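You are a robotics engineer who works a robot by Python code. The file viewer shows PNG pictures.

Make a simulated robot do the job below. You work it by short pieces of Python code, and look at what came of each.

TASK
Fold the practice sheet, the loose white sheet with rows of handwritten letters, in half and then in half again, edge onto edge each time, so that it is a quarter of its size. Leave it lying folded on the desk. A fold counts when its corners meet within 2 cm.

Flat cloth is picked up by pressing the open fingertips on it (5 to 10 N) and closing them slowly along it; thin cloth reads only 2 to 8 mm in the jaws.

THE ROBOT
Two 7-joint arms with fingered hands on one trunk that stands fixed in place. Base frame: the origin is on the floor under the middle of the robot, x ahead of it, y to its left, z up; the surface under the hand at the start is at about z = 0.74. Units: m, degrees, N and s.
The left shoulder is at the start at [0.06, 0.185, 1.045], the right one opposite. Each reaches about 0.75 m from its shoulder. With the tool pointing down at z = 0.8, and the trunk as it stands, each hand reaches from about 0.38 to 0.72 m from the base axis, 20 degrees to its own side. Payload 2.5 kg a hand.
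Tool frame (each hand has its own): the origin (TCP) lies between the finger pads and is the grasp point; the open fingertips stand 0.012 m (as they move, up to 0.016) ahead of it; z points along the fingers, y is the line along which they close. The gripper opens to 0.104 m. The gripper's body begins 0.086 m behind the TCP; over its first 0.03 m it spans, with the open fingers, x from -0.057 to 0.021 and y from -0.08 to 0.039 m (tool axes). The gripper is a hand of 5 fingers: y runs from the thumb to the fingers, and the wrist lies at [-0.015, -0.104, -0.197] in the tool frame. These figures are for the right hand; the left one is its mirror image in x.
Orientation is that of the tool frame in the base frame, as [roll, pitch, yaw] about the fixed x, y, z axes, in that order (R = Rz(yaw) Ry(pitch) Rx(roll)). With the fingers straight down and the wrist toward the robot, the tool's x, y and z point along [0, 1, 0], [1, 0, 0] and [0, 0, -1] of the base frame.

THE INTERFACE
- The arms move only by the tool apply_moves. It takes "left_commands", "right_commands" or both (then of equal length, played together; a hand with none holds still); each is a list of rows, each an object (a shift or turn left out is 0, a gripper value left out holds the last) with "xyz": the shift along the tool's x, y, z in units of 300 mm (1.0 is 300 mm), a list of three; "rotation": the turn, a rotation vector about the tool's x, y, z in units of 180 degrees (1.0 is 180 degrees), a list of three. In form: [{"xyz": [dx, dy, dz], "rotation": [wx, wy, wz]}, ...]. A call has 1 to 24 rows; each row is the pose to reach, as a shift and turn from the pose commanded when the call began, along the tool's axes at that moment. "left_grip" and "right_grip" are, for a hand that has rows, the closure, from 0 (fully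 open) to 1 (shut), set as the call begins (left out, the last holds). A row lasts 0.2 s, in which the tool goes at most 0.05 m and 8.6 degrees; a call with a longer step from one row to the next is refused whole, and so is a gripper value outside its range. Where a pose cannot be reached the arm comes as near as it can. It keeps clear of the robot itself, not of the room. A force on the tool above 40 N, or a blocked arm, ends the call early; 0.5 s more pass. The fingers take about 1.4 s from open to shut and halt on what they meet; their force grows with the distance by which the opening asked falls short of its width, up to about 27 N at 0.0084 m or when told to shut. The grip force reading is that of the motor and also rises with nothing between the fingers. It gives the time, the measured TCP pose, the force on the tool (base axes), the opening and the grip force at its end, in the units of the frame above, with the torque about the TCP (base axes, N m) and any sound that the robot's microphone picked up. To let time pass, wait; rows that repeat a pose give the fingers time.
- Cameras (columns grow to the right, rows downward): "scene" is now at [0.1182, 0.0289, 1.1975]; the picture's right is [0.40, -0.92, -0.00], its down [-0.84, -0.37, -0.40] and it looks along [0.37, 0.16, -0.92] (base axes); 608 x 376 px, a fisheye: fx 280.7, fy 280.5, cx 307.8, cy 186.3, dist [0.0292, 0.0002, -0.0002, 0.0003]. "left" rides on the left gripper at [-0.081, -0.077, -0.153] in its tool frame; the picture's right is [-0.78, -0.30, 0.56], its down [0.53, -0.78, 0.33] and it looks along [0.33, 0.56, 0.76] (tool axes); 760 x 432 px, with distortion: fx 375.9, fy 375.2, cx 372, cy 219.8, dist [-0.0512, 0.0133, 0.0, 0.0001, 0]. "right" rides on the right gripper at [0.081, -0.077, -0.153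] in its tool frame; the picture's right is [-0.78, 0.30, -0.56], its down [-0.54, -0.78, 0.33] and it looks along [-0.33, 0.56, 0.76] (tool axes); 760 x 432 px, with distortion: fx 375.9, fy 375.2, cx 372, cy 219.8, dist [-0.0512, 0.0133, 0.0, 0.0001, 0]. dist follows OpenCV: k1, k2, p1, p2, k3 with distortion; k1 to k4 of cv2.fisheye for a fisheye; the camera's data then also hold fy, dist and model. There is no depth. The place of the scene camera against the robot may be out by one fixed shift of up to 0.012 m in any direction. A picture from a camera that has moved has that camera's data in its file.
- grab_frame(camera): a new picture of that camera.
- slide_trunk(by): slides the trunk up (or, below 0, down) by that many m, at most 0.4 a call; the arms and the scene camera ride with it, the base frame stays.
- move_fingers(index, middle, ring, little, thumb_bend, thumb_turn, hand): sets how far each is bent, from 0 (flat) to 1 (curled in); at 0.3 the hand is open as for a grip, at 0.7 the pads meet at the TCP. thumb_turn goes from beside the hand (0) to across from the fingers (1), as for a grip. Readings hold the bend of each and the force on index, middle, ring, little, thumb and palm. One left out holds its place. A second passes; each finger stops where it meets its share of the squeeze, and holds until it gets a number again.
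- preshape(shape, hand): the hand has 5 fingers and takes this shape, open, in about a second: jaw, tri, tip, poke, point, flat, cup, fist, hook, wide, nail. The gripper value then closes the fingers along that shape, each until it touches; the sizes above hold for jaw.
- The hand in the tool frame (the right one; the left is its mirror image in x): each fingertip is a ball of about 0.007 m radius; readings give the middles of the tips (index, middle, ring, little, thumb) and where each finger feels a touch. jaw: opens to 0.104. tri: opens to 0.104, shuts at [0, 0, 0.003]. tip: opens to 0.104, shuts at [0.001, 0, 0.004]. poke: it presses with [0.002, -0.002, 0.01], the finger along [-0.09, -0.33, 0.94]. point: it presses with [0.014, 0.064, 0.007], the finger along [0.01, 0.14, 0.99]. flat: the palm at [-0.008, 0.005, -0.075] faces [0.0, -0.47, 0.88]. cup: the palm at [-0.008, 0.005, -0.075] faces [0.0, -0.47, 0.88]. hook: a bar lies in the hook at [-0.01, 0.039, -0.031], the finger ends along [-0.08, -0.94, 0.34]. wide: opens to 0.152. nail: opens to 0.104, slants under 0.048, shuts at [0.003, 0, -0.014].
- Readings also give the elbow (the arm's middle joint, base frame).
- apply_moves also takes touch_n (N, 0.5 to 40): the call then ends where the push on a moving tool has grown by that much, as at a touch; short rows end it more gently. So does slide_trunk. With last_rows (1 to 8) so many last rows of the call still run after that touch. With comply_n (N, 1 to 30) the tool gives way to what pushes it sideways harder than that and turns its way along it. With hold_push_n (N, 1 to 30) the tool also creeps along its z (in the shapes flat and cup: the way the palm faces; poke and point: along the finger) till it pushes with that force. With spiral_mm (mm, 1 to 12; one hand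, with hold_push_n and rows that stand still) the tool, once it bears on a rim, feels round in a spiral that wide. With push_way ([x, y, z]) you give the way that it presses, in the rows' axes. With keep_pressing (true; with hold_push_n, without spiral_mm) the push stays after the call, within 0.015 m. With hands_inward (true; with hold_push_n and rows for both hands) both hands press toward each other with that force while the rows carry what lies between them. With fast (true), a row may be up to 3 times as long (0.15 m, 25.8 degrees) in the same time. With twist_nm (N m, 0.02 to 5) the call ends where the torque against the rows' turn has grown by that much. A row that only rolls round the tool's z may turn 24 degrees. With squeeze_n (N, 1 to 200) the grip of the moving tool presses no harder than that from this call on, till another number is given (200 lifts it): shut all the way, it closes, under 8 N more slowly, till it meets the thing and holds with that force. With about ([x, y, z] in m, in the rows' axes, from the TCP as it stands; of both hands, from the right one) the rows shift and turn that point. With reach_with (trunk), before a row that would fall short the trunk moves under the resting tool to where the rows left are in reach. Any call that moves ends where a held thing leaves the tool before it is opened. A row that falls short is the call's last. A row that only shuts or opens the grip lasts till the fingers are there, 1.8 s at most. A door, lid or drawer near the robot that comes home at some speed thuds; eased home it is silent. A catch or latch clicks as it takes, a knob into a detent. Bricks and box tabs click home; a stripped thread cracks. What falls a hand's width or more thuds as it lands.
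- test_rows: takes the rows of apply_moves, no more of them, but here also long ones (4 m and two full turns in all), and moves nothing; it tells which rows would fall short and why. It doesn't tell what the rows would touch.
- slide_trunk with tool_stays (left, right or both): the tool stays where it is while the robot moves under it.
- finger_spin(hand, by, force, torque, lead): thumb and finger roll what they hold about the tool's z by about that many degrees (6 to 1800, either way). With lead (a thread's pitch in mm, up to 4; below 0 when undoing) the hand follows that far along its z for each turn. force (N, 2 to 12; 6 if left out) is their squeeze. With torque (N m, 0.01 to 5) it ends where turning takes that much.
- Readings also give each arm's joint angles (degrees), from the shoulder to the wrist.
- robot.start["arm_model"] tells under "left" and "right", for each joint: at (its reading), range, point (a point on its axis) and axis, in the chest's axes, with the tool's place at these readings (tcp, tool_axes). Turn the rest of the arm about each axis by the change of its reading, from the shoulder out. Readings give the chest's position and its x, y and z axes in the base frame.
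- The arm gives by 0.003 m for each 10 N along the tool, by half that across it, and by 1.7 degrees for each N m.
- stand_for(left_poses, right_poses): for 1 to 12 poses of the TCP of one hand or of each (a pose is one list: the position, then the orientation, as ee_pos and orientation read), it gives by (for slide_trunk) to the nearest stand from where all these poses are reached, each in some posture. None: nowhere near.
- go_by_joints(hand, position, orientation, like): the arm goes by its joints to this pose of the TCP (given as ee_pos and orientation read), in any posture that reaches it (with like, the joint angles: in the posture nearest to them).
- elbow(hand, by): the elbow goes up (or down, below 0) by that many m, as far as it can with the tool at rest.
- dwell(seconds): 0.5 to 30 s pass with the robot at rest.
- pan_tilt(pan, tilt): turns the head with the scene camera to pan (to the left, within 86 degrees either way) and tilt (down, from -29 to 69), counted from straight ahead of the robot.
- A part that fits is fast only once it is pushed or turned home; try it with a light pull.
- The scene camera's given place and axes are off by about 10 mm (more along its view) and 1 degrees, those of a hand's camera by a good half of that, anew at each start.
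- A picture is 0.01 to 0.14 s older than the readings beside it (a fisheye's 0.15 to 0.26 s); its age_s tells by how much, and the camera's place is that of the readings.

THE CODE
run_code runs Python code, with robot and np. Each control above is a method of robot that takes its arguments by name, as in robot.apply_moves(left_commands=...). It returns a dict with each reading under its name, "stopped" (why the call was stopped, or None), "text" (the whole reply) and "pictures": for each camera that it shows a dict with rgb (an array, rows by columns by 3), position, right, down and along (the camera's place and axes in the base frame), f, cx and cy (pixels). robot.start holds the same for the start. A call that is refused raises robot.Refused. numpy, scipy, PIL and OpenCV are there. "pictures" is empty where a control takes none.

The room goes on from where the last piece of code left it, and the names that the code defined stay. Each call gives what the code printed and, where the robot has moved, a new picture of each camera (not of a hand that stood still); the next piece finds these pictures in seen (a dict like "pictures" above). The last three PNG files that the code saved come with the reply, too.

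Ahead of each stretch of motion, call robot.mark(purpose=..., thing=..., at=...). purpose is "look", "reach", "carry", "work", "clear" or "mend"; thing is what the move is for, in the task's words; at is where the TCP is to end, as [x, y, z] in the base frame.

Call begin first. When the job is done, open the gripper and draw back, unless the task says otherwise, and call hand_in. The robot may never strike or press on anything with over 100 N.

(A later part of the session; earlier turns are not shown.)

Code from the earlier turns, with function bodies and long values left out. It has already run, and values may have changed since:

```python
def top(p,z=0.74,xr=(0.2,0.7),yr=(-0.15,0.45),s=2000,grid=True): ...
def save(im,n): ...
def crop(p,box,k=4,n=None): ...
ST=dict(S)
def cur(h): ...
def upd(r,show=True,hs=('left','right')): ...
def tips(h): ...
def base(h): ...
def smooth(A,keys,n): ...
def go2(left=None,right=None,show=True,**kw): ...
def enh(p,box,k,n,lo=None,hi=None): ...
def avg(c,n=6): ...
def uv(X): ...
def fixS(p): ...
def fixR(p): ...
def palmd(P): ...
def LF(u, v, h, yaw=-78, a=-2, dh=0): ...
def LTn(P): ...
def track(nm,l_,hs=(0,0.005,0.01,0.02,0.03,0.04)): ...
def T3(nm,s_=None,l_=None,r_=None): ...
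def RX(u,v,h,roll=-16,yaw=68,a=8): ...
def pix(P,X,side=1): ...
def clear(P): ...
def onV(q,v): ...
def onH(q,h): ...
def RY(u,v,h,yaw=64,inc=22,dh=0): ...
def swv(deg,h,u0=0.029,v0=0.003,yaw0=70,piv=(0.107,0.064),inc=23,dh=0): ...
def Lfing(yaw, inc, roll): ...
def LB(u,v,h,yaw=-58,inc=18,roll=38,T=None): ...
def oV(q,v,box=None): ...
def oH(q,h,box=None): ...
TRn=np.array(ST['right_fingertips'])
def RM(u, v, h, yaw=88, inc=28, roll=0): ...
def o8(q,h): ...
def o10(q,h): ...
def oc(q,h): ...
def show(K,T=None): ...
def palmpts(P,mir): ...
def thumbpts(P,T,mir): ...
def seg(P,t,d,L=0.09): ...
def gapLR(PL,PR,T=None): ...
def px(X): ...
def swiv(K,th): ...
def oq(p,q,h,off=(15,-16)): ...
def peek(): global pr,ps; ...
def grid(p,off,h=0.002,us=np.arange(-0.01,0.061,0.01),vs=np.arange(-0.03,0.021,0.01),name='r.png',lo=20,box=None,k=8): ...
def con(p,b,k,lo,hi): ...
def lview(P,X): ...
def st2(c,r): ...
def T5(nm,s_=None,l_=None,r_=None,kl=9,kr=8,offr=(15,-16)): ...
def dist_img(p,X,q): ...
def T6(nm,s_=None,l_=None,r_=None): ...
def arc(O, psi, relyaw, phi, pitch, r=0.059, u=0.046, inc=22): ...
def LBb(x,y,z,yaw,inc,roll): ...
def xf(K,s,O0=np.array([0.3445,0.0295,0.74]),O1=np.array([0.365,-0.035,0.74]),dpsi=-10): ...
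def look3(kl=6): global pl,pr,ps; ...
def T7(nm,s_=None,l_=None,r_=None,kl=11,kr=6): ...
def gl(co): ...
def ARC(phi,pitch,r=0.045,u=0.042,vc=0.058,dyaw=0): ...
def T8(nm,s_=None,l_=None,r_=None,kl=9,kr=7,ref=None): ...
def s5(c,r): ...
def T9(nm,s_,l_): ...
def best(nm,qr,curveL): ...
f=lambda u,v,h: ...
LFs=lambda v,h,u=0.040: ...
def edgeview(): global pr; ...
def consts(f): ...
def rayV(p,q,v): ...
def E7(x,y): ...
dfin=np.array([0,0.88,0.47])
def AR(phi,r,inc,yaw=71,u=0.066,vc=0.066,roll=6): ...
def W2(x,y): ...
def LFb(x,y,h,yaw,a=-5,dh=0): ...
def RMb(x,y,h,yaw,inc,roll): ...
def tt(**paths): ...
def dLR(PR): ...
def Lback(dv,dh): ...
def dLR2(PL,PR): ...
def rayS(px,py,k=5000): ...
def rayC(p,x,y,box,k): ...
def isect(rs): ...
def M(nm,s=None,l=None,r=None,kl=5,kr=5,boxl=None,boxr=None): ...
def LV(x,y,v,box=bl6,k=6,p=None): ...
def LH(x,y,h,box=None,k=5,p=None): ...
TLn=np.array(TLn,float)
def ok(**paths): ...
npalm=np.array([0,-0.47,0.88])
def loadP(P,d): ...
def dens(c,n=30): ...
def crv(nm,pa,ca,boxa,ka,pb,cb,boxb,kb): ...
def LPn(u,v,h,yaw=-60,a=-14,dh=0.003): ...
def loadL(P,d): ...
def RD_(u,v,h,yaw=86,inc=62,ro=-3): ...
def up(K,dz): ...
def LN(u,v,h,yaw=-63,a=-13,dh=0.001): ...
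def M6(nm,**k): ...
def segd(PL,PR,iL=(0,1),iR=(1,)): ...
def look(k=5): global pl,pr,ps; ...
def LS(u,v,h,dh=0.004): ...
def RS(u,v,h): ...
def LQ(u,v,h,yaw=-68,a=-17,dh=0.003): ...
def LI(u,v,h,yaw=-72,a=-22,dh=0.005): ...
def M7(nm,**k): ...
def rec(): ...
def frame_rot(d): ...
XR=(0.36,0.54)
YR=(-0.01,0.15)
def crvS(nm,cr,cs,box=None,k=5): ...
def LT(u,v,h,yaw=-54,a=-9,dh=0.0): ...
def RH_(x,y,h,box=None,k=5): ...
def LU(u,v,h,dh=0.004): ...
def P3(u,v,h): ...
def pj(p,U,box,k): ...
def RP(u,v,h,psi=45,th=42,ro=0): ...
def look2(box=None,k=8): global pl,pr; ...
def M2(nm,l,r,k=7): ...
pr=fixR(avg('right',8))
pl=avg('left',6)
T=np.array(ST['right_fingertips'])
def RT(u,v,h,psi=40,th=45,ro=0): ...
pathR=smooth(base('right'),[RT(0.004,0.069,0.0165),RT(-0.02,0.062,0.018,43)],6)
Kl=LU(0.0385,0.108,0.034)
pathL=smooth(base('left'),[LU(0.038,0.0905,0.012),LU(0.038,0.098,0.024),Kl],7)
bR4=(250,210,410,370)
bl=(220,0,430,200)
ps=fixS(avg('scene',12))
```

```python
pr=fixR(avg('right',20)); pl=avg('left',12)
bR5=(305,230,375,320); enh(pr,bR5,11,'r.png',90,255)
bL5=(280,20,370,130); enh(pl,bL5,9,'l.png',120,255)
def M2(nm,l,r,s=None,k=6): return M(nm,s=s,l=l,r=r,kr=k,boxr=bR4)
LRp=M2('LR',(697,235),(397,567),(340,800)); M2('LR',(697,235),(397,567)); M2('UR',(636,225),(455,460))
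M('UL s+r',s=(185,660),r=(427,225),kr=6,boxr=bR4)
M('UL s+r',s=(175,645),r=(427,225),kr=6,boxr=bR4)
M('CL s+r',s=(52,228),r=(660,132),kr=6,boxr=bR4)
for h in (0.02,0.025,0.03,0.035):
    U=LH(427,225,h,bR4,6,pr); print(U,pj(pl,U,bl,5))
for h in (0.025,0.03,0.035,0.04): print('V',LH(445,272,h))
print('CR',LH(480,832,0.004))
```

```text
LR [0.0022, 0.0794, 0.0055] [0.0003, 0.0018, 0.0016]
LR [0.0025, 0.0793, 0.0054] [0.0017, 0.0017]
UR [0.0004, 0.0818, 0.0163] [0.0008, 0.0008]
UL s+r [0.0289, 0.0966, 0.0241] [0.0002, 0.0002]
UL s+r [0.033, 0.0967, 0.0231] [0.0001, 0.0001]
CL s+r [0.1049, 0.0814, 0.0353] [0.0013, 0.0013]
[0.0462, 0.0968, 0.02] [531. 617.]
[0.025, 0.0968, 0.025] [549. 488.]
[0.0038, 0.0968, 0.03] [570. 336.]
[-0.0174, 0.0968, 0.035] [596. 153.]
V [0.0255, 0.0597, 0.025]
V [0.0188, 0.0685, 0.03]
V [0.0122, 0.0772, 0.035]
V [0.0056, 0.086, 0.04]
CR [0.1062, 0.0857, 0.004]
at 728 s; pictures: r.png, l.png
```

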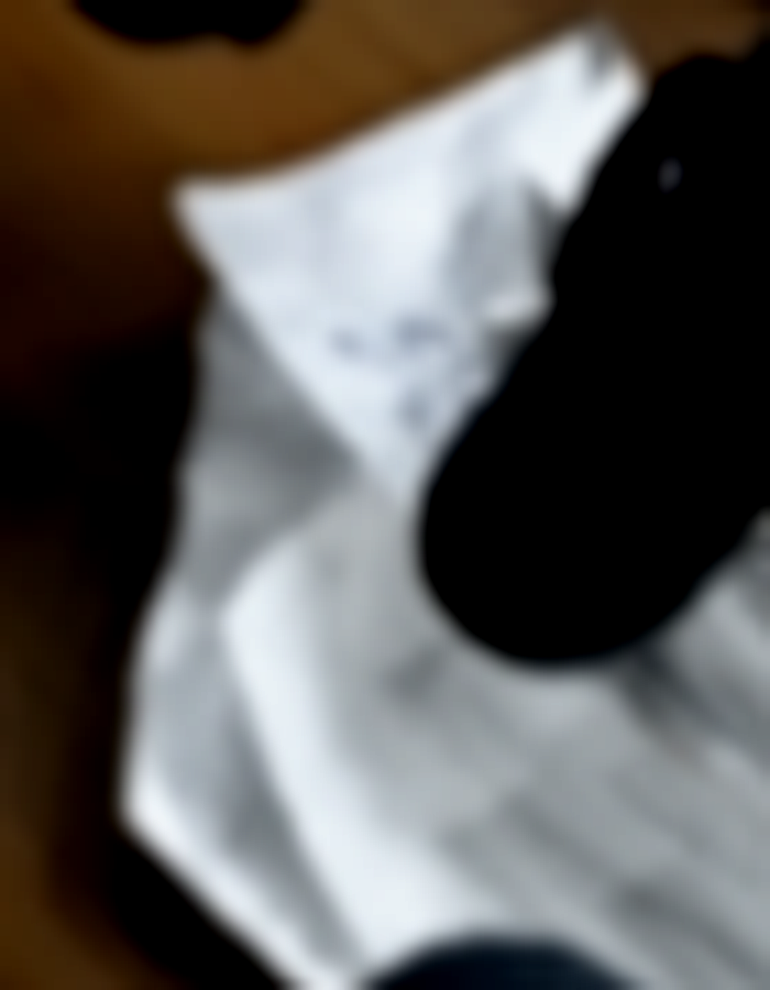

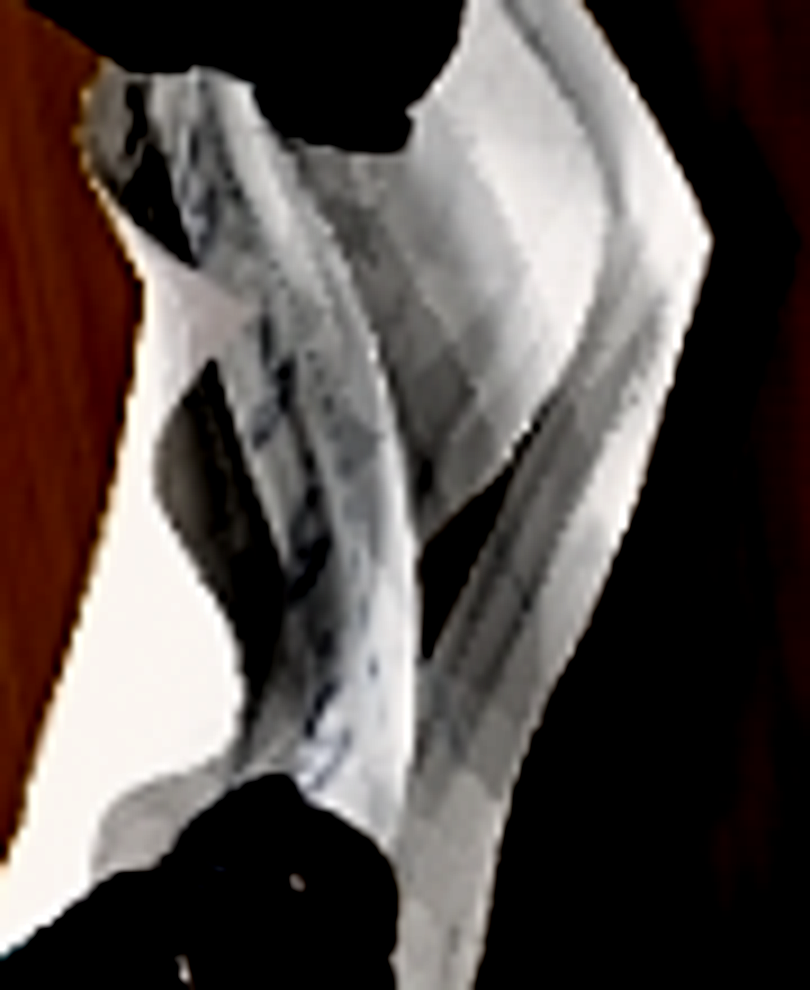

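```python
for yaw in (40,52,64,76):
    for inc in (30,42,55):
        K=RD_(0.008,0.074,0.008,yaw,inc,0)
        mid=(K[0]+np.array([0,-0.02,0.06]),K[1])
        print(yaw,inc,tt(right=[up(base('right'),0.04),mid,K])[:150])
print(TRn, TLn)
st=robot.start['pictures']; print(st.keys())
s0=st['scene']; save(crop(s0,(250,60,450,260),5),'s.png')
```

```text
40 30 right hand would fall short: row 2, 3 (row 2: the arm would meet the robot's body; short by 0.05 m and 20.0 degrees; another posture of the arm reache
40 42 right hand would fall short: row 2, 3 (row 2: joint 5 at its end (1 is at the shoulder); short by 0.062 m and 33.0 degrees; another posture of the arm
40 55 right hand would fall short: row 2, 3 (row 2: joint 5 at its end (1 is at the shoulder); short by 0.07 m and 46.0 degrees; another posture of the arm 
52 30 every row is in reach
52 42 every row is in reach
52 55 right hand would fall short: row 2, 3 (row 2: joint 6, 7 at its end (1 is at the shoulder); short by 0.025 m and 16.0 degrees; another posture of the 
64 30 every row is in reach
64 42 every row is in reach
64 55 right hand would fall short: row 2, 3 (row 2: joint 6, 7 at its end (1 is at the shoulder); short by 0.018 m and 12.0 degrees; another posture of the 
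76 30 every row is in reach
76 42 every row is in reach
76 55 every row is in reach
[[ 0.0114  0.0908 -0.0189]
 [-0.0114  0.1016 -0.0138]
 [-0.0321  0.0929 -0.0184]
 [-0.0531  0.0749 -0.0347]
 [ 0.1074 -0.0434 -0.0881]] [[-0.0118  0.0976 -0.0267]
 [ 0.0114  0.1049 -0.0179]
 [ 0.0336  0.0985 -0.0239]
 [ 0.0552  0.0763 -0.0371]
 [-0.1072 -0.0462 -0.0857]]
dict_keys(['scene', 'right', 'left'])
at 728 s; pictures: scene, s.png
```

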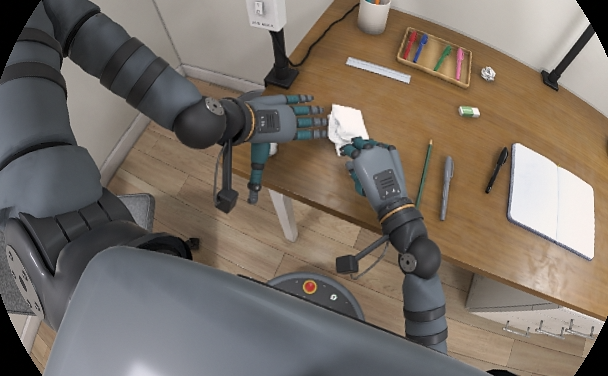

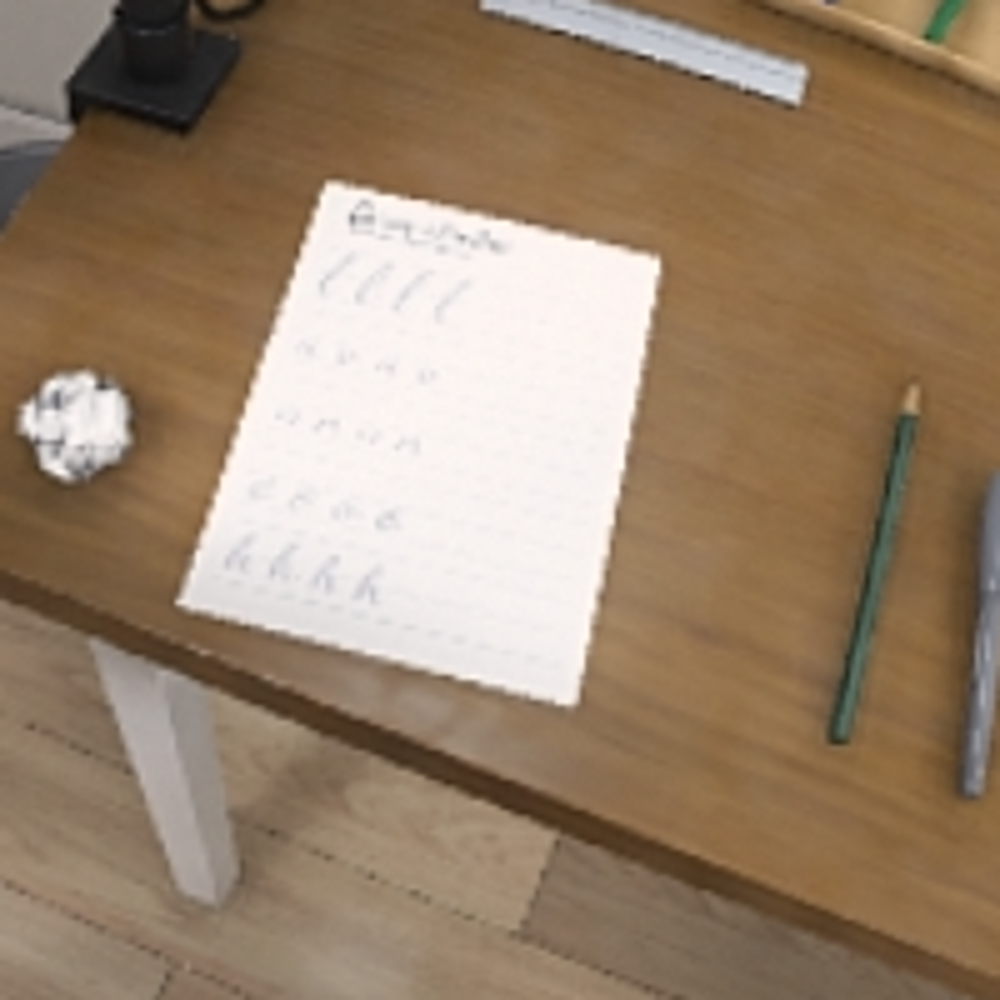

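```python
def hm(h,K,T=None):
    sx=1 if h=='right' else -1; T=np.array(ST[h+'_fingertips']) if T is None else T; S=[]
    mcp=[np.array([0.011*sx,0.020,-0.060]),np.array([-0.011*sx,0.024,-0.058]),np.array([-0.032*sx,0.02,-0.06]),np.array([-0.05*sx,0.012,-0.066])]
    for i in range(4):
        if T[i][1]>0.05: S+=[(p,0.009) for p in np.linspace(T[i],mcp[i],10)]
        else:
            pip=mcp[i]+0.045*npalm; S+=[(p,0.01) for p in np.r_[np.linspace(mcp[i],pip,5),np.linspace(pip,T[i]+0.02*npalm,4),[T[i]]]]
    S+=[(np.array([x*sx,0,0])+np.array([0,0.012,-0.088])+s*dfin,0.022) for x in(-0.04,-0.015,0.008) for s in(-0.05,-0.025,0,0.02)]
    S+=[(p,r) for p,r in zip(np.linspace(T[4],[0.025*sx,-0.03,-0.1],9),np.linspace(0.009,0.02,9))]
    cam=np.array([0.081*sx,-0.077,-0.153]); S+=[(cam+np.array([0.004*sx,-0.007,-0.009]),0.026)]+[(p,0.012) for p in np.linspace(cam,[0.01*sx,-0.08,-0.165],5)]
    S+=[(np.array([-0.015*sx,-0.06,-0.135]),0.04),(np.array([-0.015*sx,-0.104,-0.197]),0.045)]
    return np.array([K[0]+K[1]@p for p,r in S]),np.array([r for p,r in S])
def gapLR(KL,KR,TL=None,TR=None):
    A,ra=hm('left',KL,TL);B,rb=hm('right',KR,TR);D=np.linalg.norm(A[:,None]-B[None],axis=2)-ra[:,None]-rb[None]
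    i,j=np.unravel_index(D.argmin(),D.shape);return round(D.min(),4),np.ravel(uv(A[i])).round(3).tolist(),np.ravel(uv(B[j])).round(3).tolist()
TR1=np.array([[0.0049,-0.0116,-0.049],[-0.0115,0.1011,-0.0148],[-0.0239,-0.0147,-0.0535],[-0.0379,-0.0151,-0.0586],[0.1074,-0.0434,-0.0881]])
def RQ(u,v,h,yaw=56,inc=40): return RD_(u,v,h,yaw,inc,0)
Kp=RQ(0.009,0.073,0.007); Ka=RQ(-0.022,0.058,0.05,56,36)
print(Ka[0],base('right')[0],gapLR(cur('left'),Kp,None,TR1),gapLR(cur('left'),Ka,None,TR1))
Kmid=(np.array([0.325,-0.02,0.825]),RQ(0,0,0,53,18)[1])
path=smooth(base('right'),[(base('right')[0]+[-0.018,-0.028,0.025],RP(0,0,0,48,58)[1]),Kmid],8)
ok(right=path)
print(np.round(uv(Kmid[0]+TR1@Kmid[1].T),3).tolist(),gapLR(cur('left'),Kmid,None,TR1))
robot.mark(purpose='mend',thing='bottom corner of the practice sheet, to pin it and refold',at=np.round(Kp[0],3).tolist())
go2(right=path)
upd(robot.move_fingers(middle=0.04,thumb_bend=0.05,thumb_turn=0.0,hand='right'),False)
upd(robot.move_fingers(index=0.95,middle=0.04,ring=0.95,little=0.95,thumb_bend=0.05,thumb_turn=0.0,hand='right'),hs=['right'])
print(ST['right_fingertips'],ST['right_bend'])
```

```text
[ 0.3025 -0.0252  0.7718] [0.3754 0.0627 0.769 ] (np.float64(0.0332), [0.038, 0.105, 0.035], [0.009, 0.073, 0.008]) (np.float64(0.0603), [0.038, 0.105, 0.035], [-0.022, 0.058, 0.051])
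Traceback (most recent call last):
  File "code564", line 22, in <module>
    ok(right=path)
    ~~^^^^^^^^^^^^
  File "code460", line 3, in ok
    if not t.startswith('every row'): raise RuntimeError(t)
                                      ^^^^^^^^^^^^^^^^^^^^^
RuntimeError: right hand would fall short: row 8 (row 8: joint 4 at its end (1 is at the shoulder); short by 0.015 m and 2.0 degrees; the last pose is in reach with the trunk moved by 0.05 m; with reach_with the ro
at 728 s; pictures: scene
```

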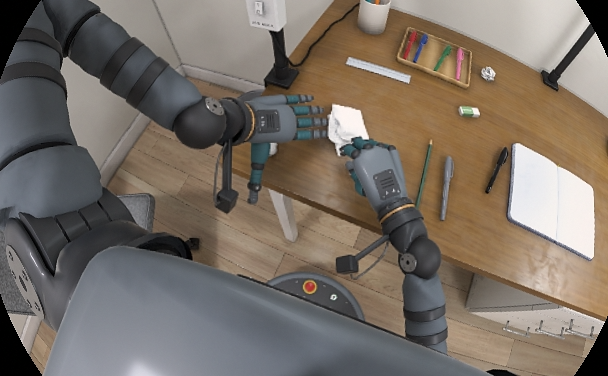

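```python
Kmid=(np.array([0.338,0.0,0.792]),RP(0,0,0,53,72)[1])
path=smooth(base('right'),[(base('right')[0]+[-0.02,-0.03,0.015],RP(0,0,0,48,57)[1]),Kmid],6)
ok(right=path)
print(np.round(uv(Kmid[0]+TR1@Kmid[1].T),3).tolist(),gapLR(cur('left'),Kmid,None,TR1))
robot.mark(purpose='mend',thing='bottom corner of the practice sheet, to pin it and refold',at=np.round(Kp[0],3).tolist())
go2(right=path)
upd(robot.move_fingers(middle=0.04,thumb_bend=0.05,thumb_turn=0.0,hand='right'),False)
upd(robot.move_fingers(index=0.95,middle=0.04,ring=0.95,little=0.95,thumb_bend=0.05,thumb_turn=0.0,hand='right'),hs=['right'])
print(ST['right_fingertips'],ST['right_bend'])
pr=fixR(avg('right',10)); pl=avg('left',6); ps=fixS(avg('scene',12))
print(pj(pr,(0.05,0.06,0.02),(0,0,760,432),1))
save(top(ps,0.745,XR,YR,5000),'s.png'); enh(pl,bl,5,'l.png',40,255)
```

```text
[[-0.099, 0.019, 0.095], [0.015, 0.055, 0.097], [-0.09, -0.009, 0.098], [-0.086, -0.022, 0.103], [-0.181, 0.093, 0.122]] (np.float64(0.0652), [0.038, 0.105, 0.035], [0.015, 0.055, 0.097])
stopped: None t 729.4 chest [0.0032, 0.0006, 1.0515]
right [0.3377, 0.0002, 0.7928] [162.0, 0.5, 142.8] F [0.0, 0.0, 0.3] w 0.0118 g 0.1 ff [0.1, 0.0, 0.0, 0.1, 0.0, 0.1] q [0.0, 13.1, -20.3, 138.8, -146.6, 80.0, 164.6]
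stopped: None t 731.9 chest [0.0031, 0.0006, 1.0515]
right [0.3385, 0.0014, 0.7937] [161.9, 0.5, 142.8] F [-0.2, -0.8, -0.8] w 0.0867 g 0.0 ff [0.0, 0.0, 0.0, 0.0, 0.0, 0.0] q [0.0, 13.0, -20.3, 138.8, -146.6, 79.9, 164.6]
[[0.0051, -0.0114, -0.01], [-0.011, 0.052, -0.0025], [-0.024, -0.0145, -0.0539], [-0.0352, -0.0131, -0.0592], [0.0867, -0.0627, -0.0415]] [0.79, 0.37, 0.95, 0.95, 0.15, 0.34]
[378. 208.]
at 732 s; pictures: scene, right, s.png, l.png
```

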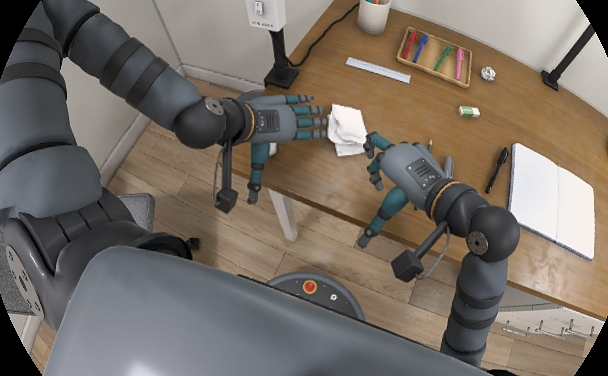

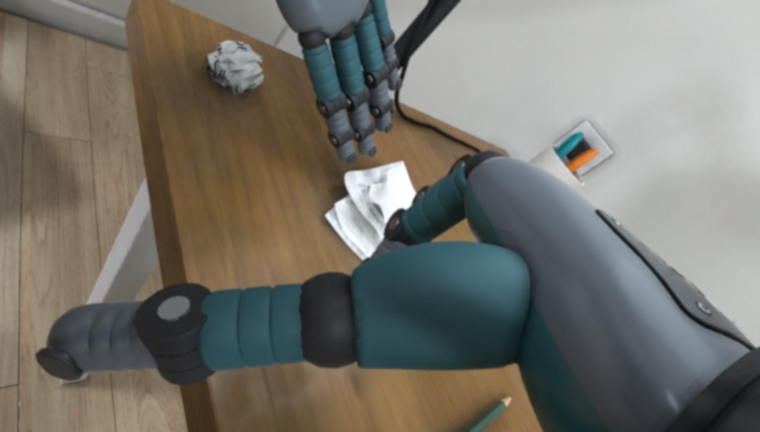

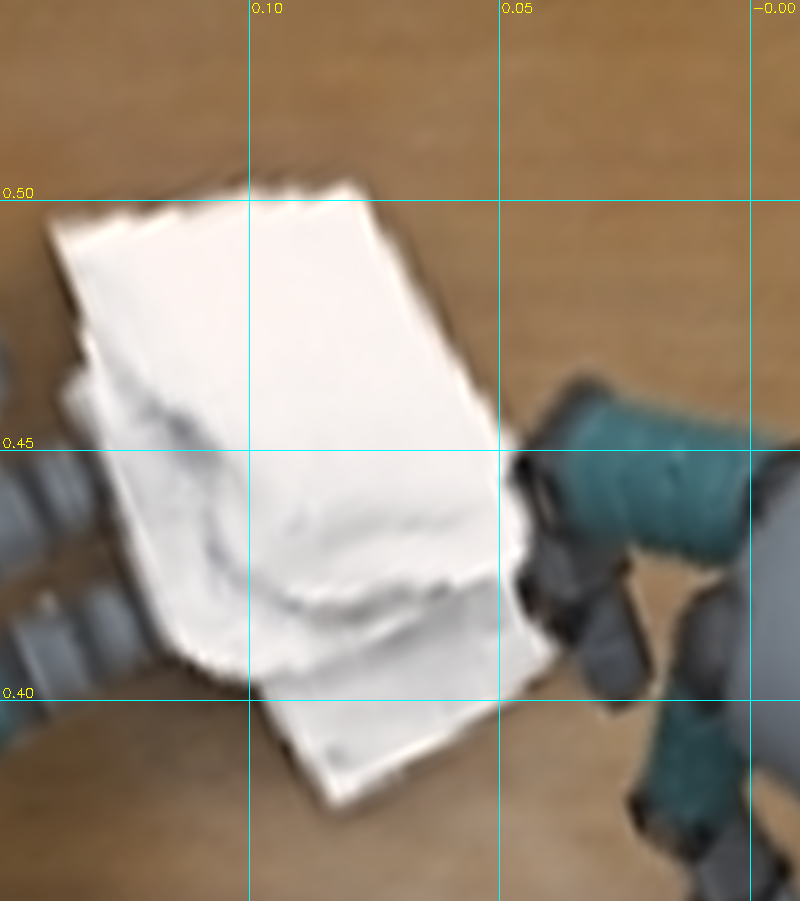

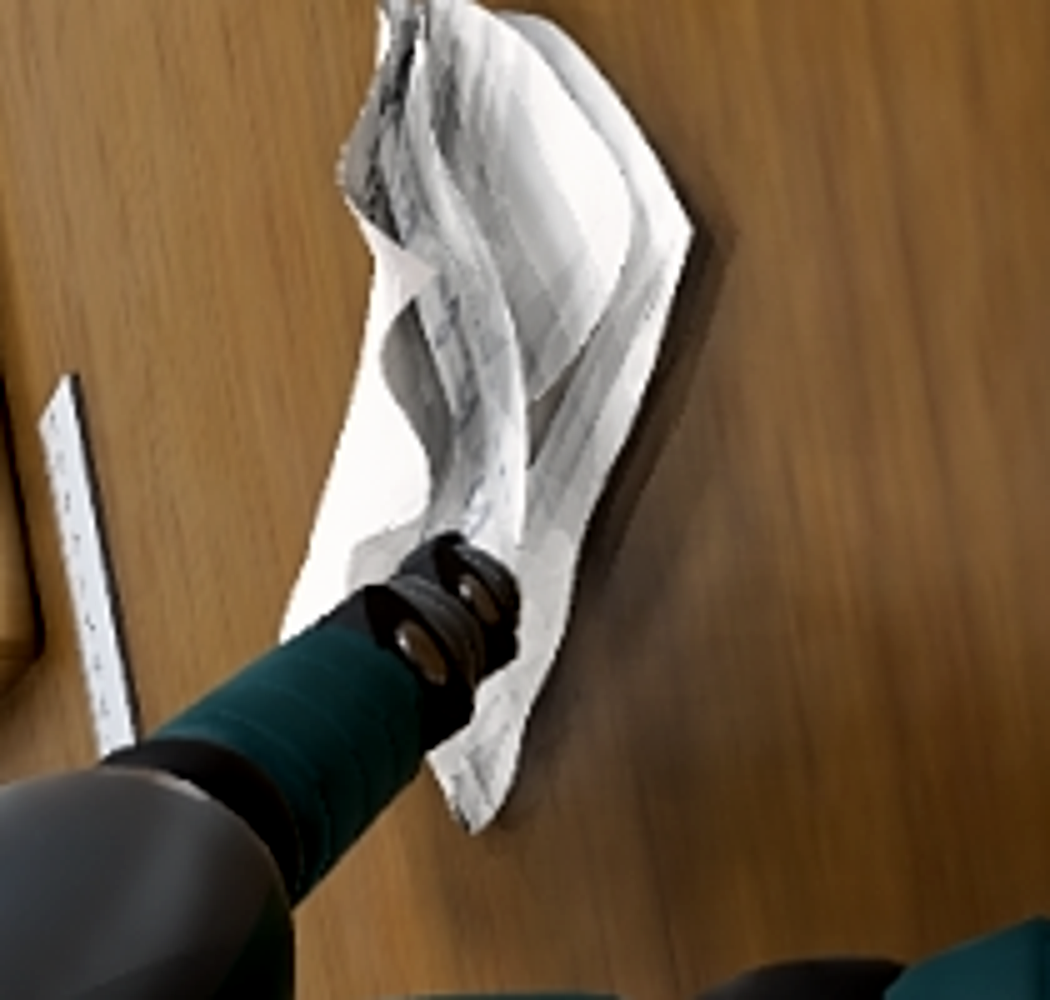

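```python
upd(robot.move_fingers(index=0.95,middle=0.04,ring=0.95,little=0.95,thumb_bend=0.05,thumb_turn=0.0,hand='right'),hs=['right'])
print(ST['right_fingertips'],ST['right_bend'])
pr=fixR(avg('right',16)); bR4=(310,145,440,285); enh(pr,bR4,7,'r.png',70,255)
```

```text
stopped: None t 733.2 chest [0.0031, 0.0006, 1.0515]
right [0.3386, 0.0014, 0.7937] [161.9, 0.4, 142.8] F [0.0, 0.3, 0.2] w 0.1074 g 0.0 ff [0.0, 0.1, 0.2, 0.1, 0.0, 0.1] q [0.0, 13.0, -20.3, 138.8, -146.6, 79.9, 164.6]
[[0.0036, -0.0167, -0.0289], [-0.0108, 0.0853, -0.0069], [-0.024, -0.0145, -0.0539], [-0.0339, -0.0135, -0.0581], [0.1068, -0.0446, -0.0885]] [0.86, 0.15, 0.95, 0.95, 0.0, 0.04]
at 733 s; pictures: scene, right, r.png
```

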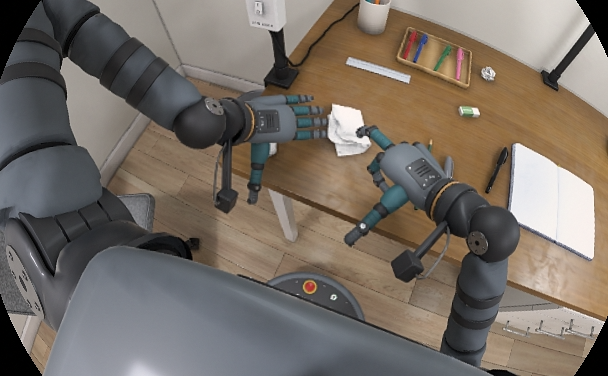

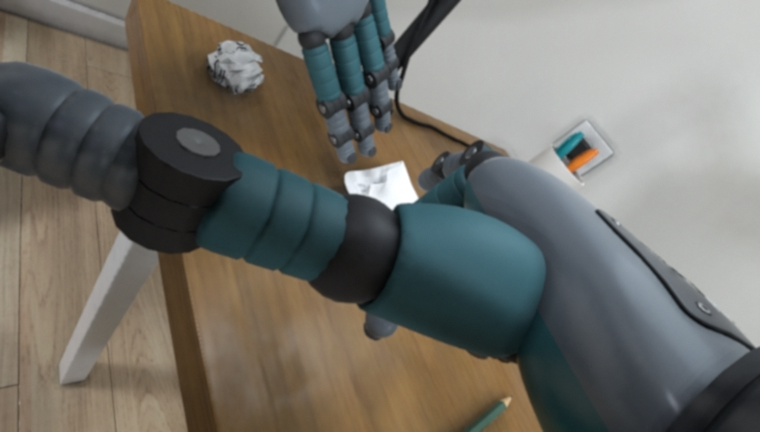

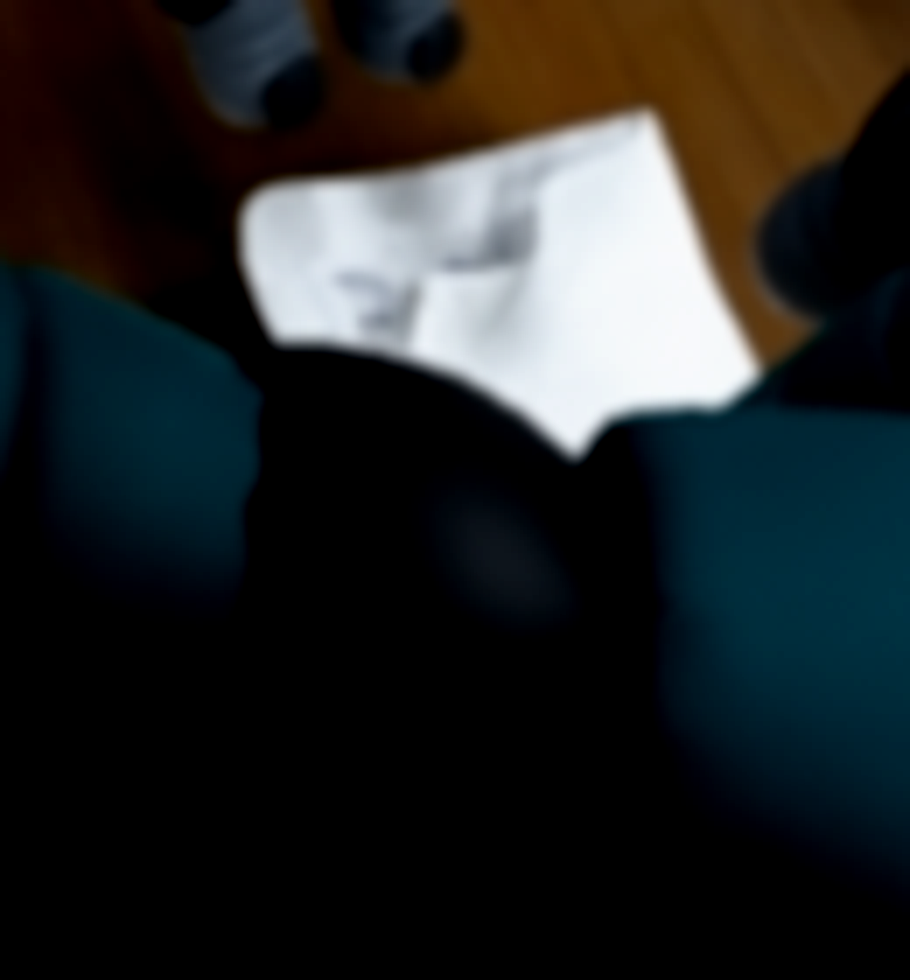

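```python
upd(robot.move_fingers(index=1.0,middle=0.0,hand='right'),False)
print(ST['right_fingertips'],ST['right_bend'])
TRn[1]=np.array(ST['right_fingertips'][1])
for yaw,inc in ((56,44),(56,48),(60,48),(64,50)):
    path=smooth(base('right'),[RQ(-0.016,0.06,0.045,yaw,inc-8),RQ(0.003,0.071,0.024,yaw,inc),RQ(0.009,0.073,0.007,yaw,inc)],12)
    print(yaw,inc,tt(right=path)[:140], [round(float((k[0]+k[1]@np.array([0.0,0.01,-0.01]))[2]-0.74),3) for k in path][-4:])
```

```text
[[0.0048, -0.0142, -0.0466], [-0.0103, 0.1066, -0.0193], [-0.024, -0.0145, -0.0539], [-0.0337, -0.0125, -0.0596], [0.1068, -0.0446, -0.0885]] [0.94, 0.0, 0.95, 0.96, 0.0, 0.04]
56 44 every row is in reach [0.03, 0.025, 0.016, 0.007]
56 48 every row is in reach [0.038, 0.033, 0.024, 0.014]
60 48 every row is in reach [0.038, 0.034, 0.024, 0.014]
64 50 every row is in reach [0.042, 0.038, 0.029, 0.017]
at 734 s; pictures: scene, right
```

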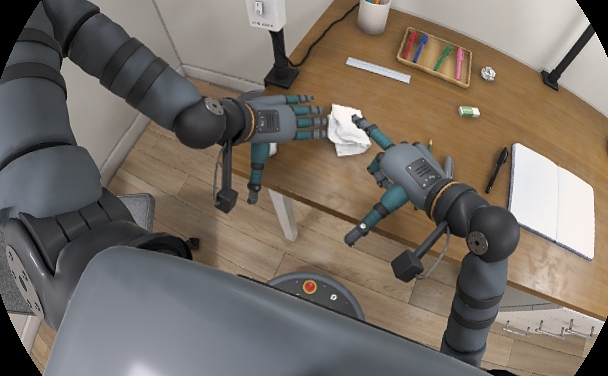

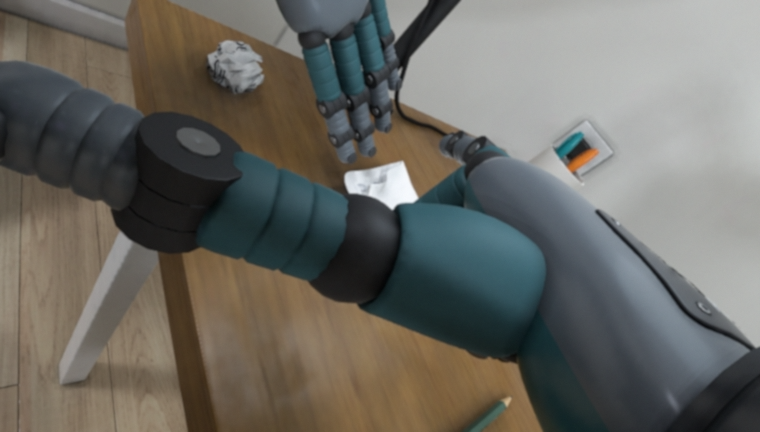

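```python
def RQ(u,v,h,yaw=56,inc=50): return RD_(u,v,h,yaw,inc,0)
path=smooth(base('right'),[RQ(-0.016,0.06,0.05,56,42),RQ(0.002,0.07,0.029),RQ(0.0085,0.072,0.017),RQ(0.0095,0.072,0.0085),RQ(0.0095,0.072,0.0045)],14)
ok(right=path); print(np.round([uv(k[0]+k[1]@TRn[1])[0] for k in path],3).tolist())
go2(right=path+[path[-1]]*2)
print(ST['right_mean force'])
def look3(kr=6,kl=5):
    global pl,pr,ps
    pr=fixR(avg('right',8)); pl=avg('left',6); ps=fixS(avg('scene',10))
    enh(pr,bR4,kr,'r.png',45,255); save(top(ps,0.745,XR,YR,5000),'s.png'); enh(pl,bl,kl,'l.png',40,255)
    print('R',np.round(uv(tips('right')[1]),4).tolist(),'L',np.round(uv(tips('left')[:2]),4).tolist())
pr=fixR(avg('right',1)); print(pj(pr,(0.05,0.06,0.02),(0,0,760,432),1))
c=pj(pr,(0.05,0.06,0.02),(0,0,760,432),1).astype(int); y0=max(0,c[1]-85); bR4=(c[0]-85,y0,c[0]+85,y0+170)
look3()
```

```text
[[0.013, 0.057, 0.099], [0.008, 0.056, 0.093], [0.002, 0.056, 0.087], [-0.005, 0.055, 0.08], [-0.01, 0.055, 0.073], [-0.015, 0.055, 0.066], [-0.017, 0.056, 0.059], [-0.017, 0.058, 0.053], [-0.014, 0.062, 0.047], [-0.009, 0.065, 0.042], [-0.002, 0.068, 0.034], [0.005, 0.071, 0.024], [0.009, 0.072, 0.014], [0.009, 0.072, 0.005]]
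stopped: None t 738.1 chest [0.0033, 0.0009, 1.0516]
right [0.3204, -0.005, 0.7475] [-168.9, 0.6, 145.8] F [0.2, -0.5, 1.4] w 0.0987 g 0.2 ff [0.0, 0.4, 0.0, 0.1, 0.0, 0.1] q [15.6, 5.6, -33.8, 125.5, -157.1, 108.4, 171.2]
[0.19, -0.2, 1.44]
[509. 133.]
R [[0.0104, 0.0715, 0.0064]] L [[0.0373, 0.1056, 0.0332], [0.0627, 0.1029, 0.0371]]
at 738 s; pictures: scene, right, r.png, s.png, l.png
```

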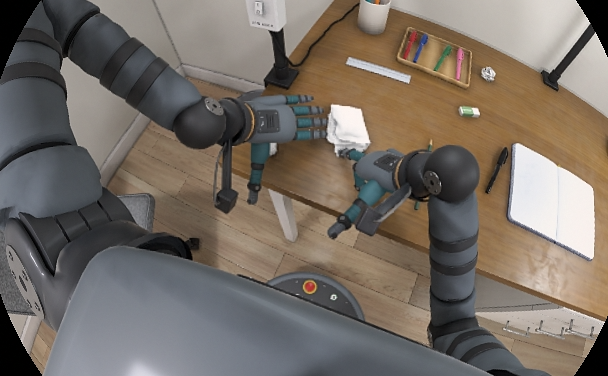

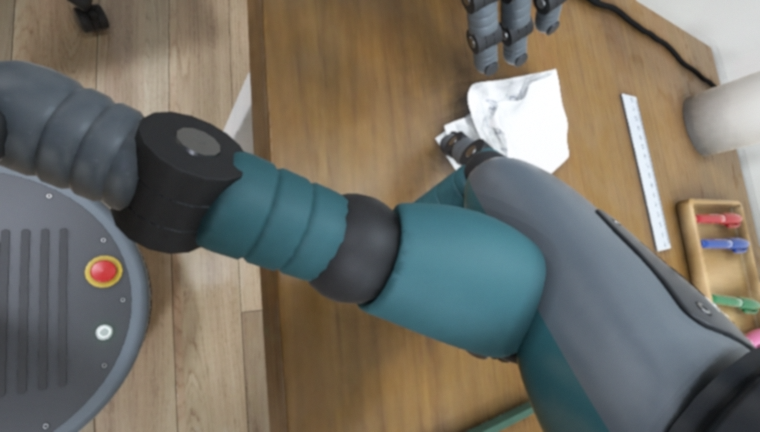

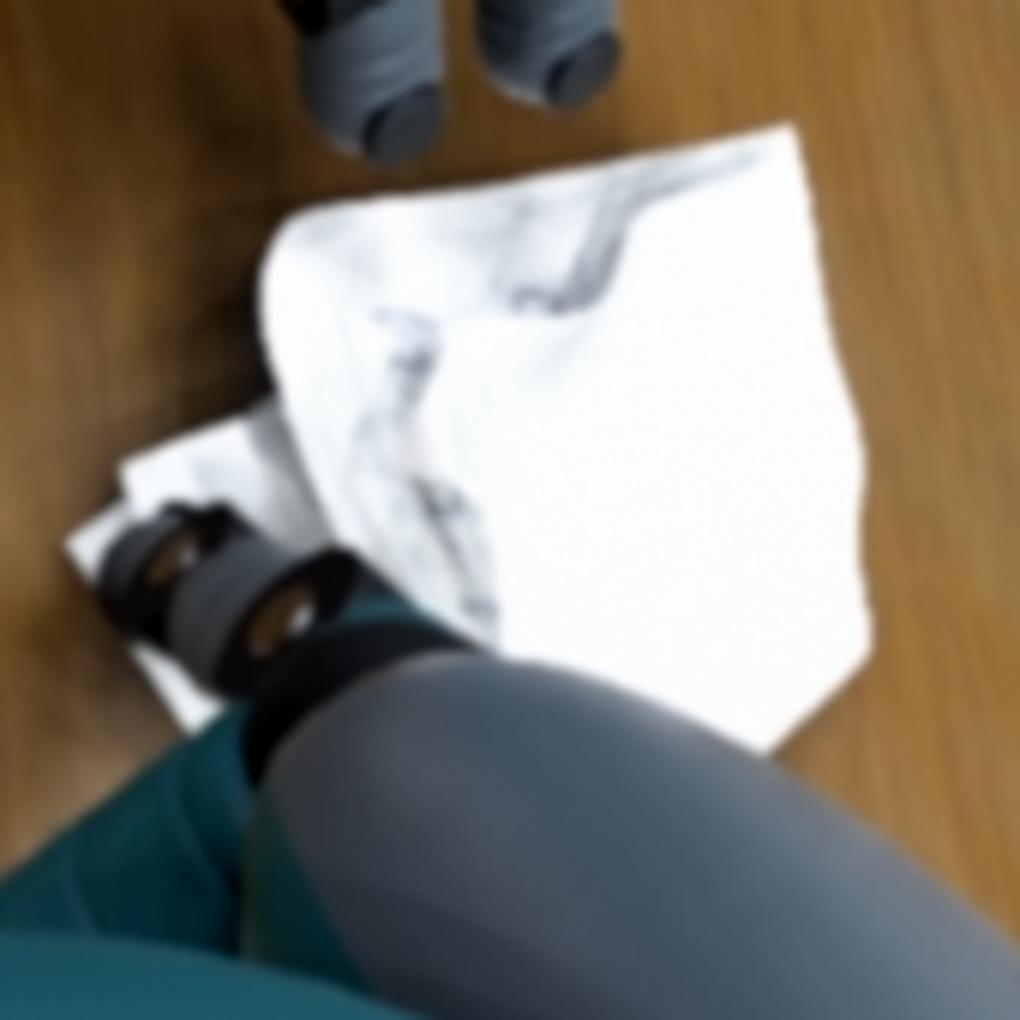

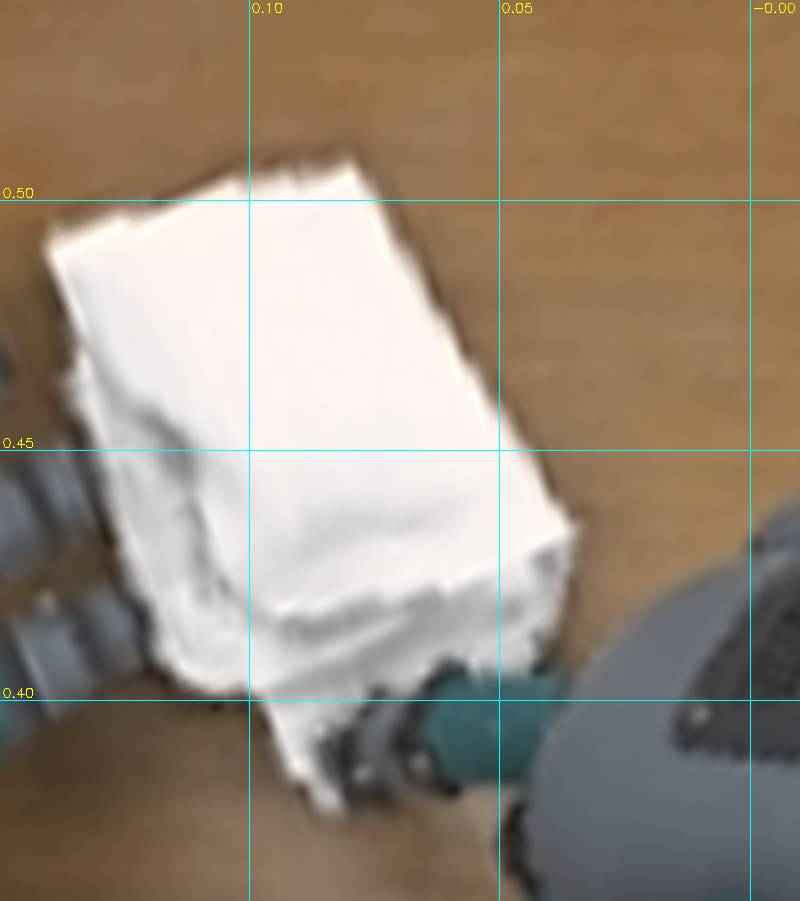

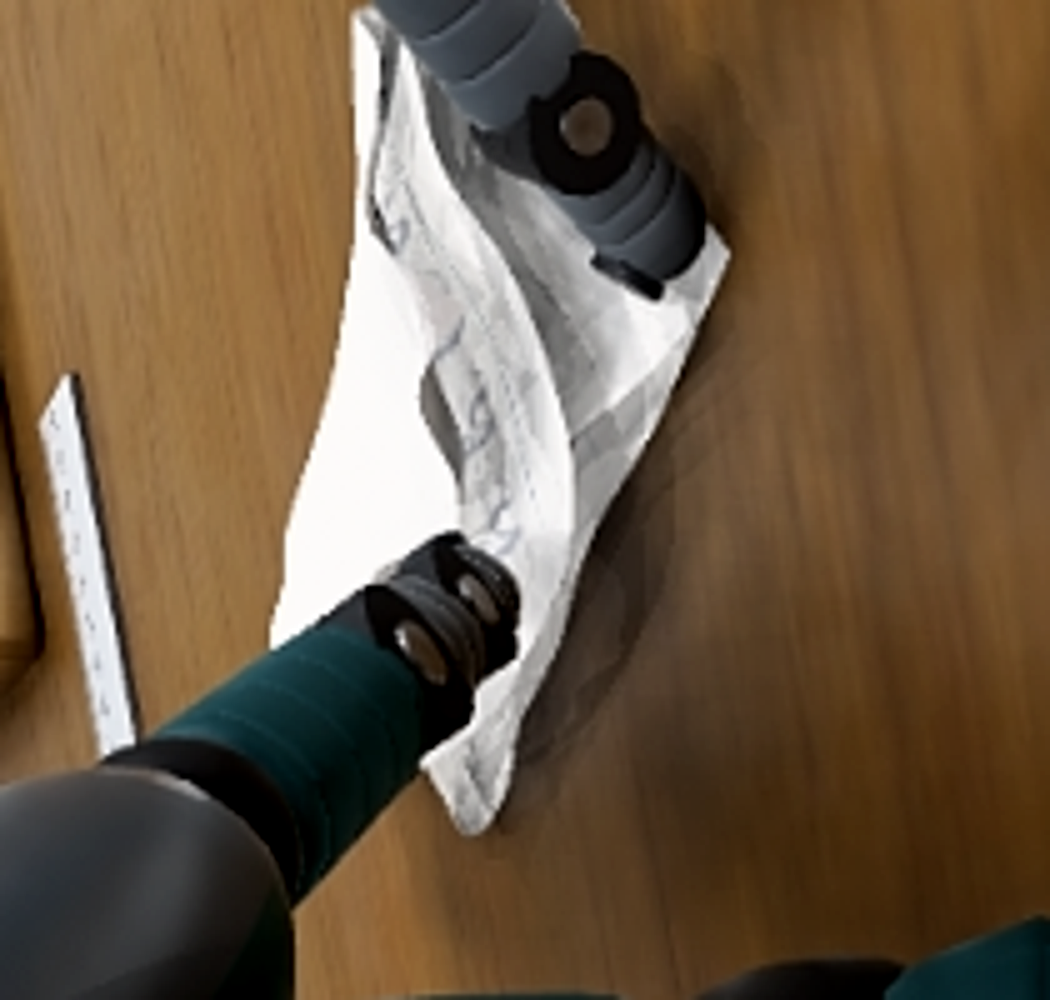

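```python
pr=fixR(avg('right',20)); pl=avg('left',12)
bR5=(470,80,530,160); enh(pr,bR5,12,'r.png',170,255)
bL5=(280,30,345,110); enh(pl,bL5,12,'l.png',130,255)
def M2(nm,l,r,s=None,k=6): return M(nm,s=s,l=l,r=r,kr=k,boxr=bR4)
M2('V',(458,318),(420,478)); M2('A',(385,240),(480,495)); M2('B',(422,385),(440,330)); M2('LR',(729,255),(67,543)); M2('UL',(575,490),(275,235));M2('UL',(573,540),(300,212))
M('CL',s=(47,248),r=(793,125),kr=6,boxr=bR4); M('O',s=(352,162),r=(872,650),kr=6,boxr=bR4)
print('CR',LH(475,835,0.004))
```

```text
V [0.0277, 0.0687, 0.0267] [0.0013, 0.0013]
A [0.0205, 0.065, 0.0368] [0.0013, 0.0013]
B [0.028, 0.0806, 0.0356] [0.0016, 0.0016]
LR [0.0061, 0.0802, 0.0019] [0.0004, 0.0004]
UL [0.0283, 0.0972, 0.0227] [0.0024, 0.0024]
UL [0.0352, 0.0983, 0.0212] [0.0027, 0.0027]
CL [0.0982, 0.0838, 0.0408] [0.0023, 0.0023]
O [0.1008, 0.0222, 0.022] [0.0011, 0.0011]
CR [0.1088, 0.0862, 0.004]
at 738 s; pictures: r.png, l.png
```

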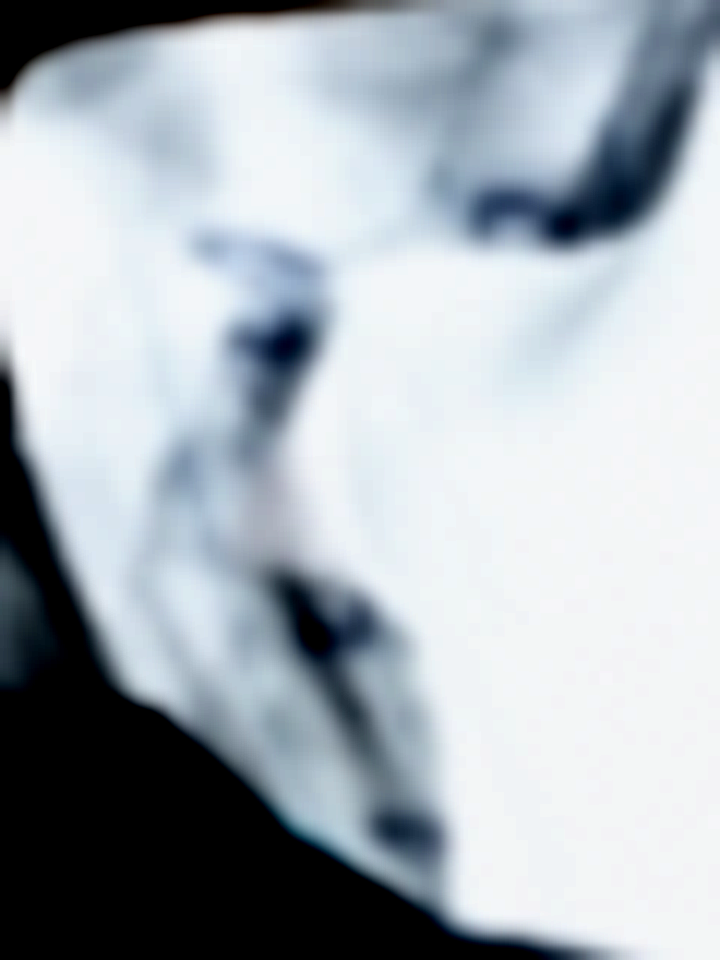

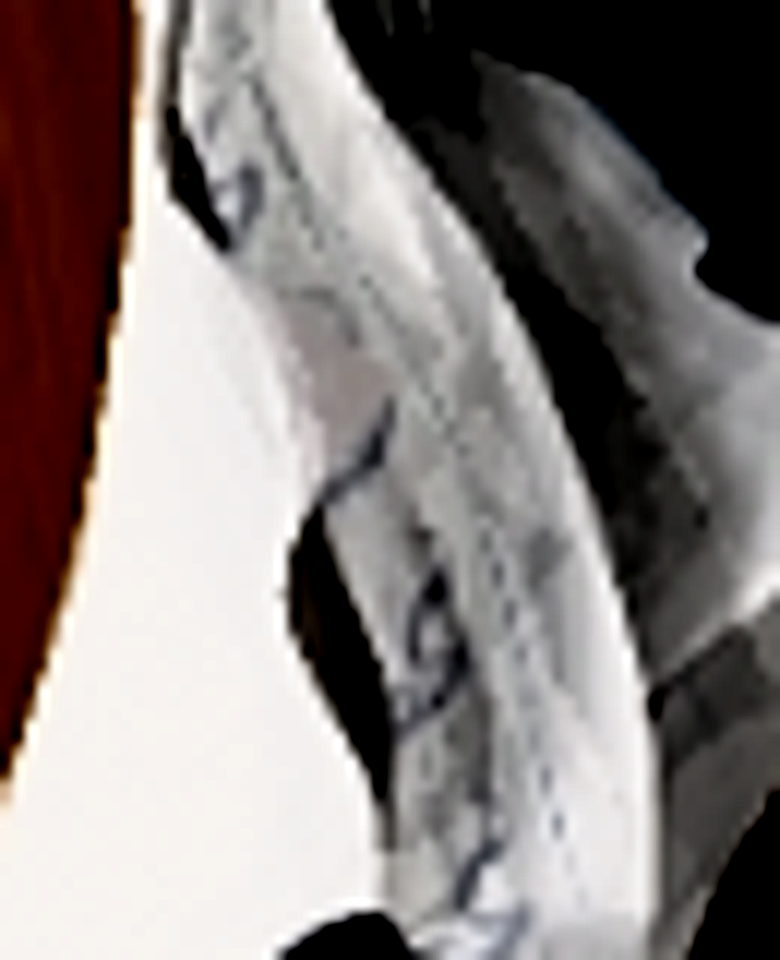

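```python
def LA(u,v,h,dh=0.009,yaw=-60,a=-15): return LF(u,v,h,yaw,a,dh)
off=np.array([0,0.002,0])
keys=[LA(0.028,0.098,0.048),LA(0.0175,0.0805,0.051),LA(0.0185,0.078,0.042),LA(0.021,0.0775,0.032),LA(0.0235,0.0765,0.0245)]
path=smooth(base('left'),keys,12)
print(tt(left=path)); print([float(palmd(k).min()) for k in path]); show(path[-1],TLn); print(gapLR(path[-1],cur('right')),gapLR(path[5],cur('right')))
print(np.round([uv(k[0]+k[1]@TLn[0])[0] for k in path],3).tolist())
```

```text
left hand would fall short: row 2, 3, 4, 5, 6, 7, 8, 9, 10, 11, 12 (row 2: joint 4 at its end (1 is at the shoulder); short by 0.004 m and 2.0 degrees; the last pose is in reach with the trunk moved b
[0.049, 0.048, 0.048, 0.049, 0.053, 0.06, 0.072, 0.085, 0.089, 0.082, 0.076, 0.071]
[[0.0235, 0.0765, 0.0245], [0.0475, 0.0728, 0.0335], [0.0577, 0.0779, 0.0544], [0.0592, 0.096, 0.0828], [-0.116, 0.1939, 0.024]]
(np.float64(0.0045), [0.023, 0.075, 0.025], [0.01, 0.072, 0.006]) (np.float64(0.0366), [0.033, 0.104, 0.044], [0.01, 0.072, 0.006])
[[0.039, 0.109, 0.035], [0.039, 0.111, 0.035], [0.039, 0.112, 0.036], [0.039, 0.113, 0.038], [0.037, 0.111, 0.04], [0.034, 0.106, 0.043], [0.028, 0.098, 0.048], [0.02, 0.087, 0.053], [0.017, 0.079, 0.049], [0.019, 0.078, 0.039], [0.021, 0.077, 0.031], [0.023, 0.076, 0.024]]
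at 738 s; pictures: scene
```

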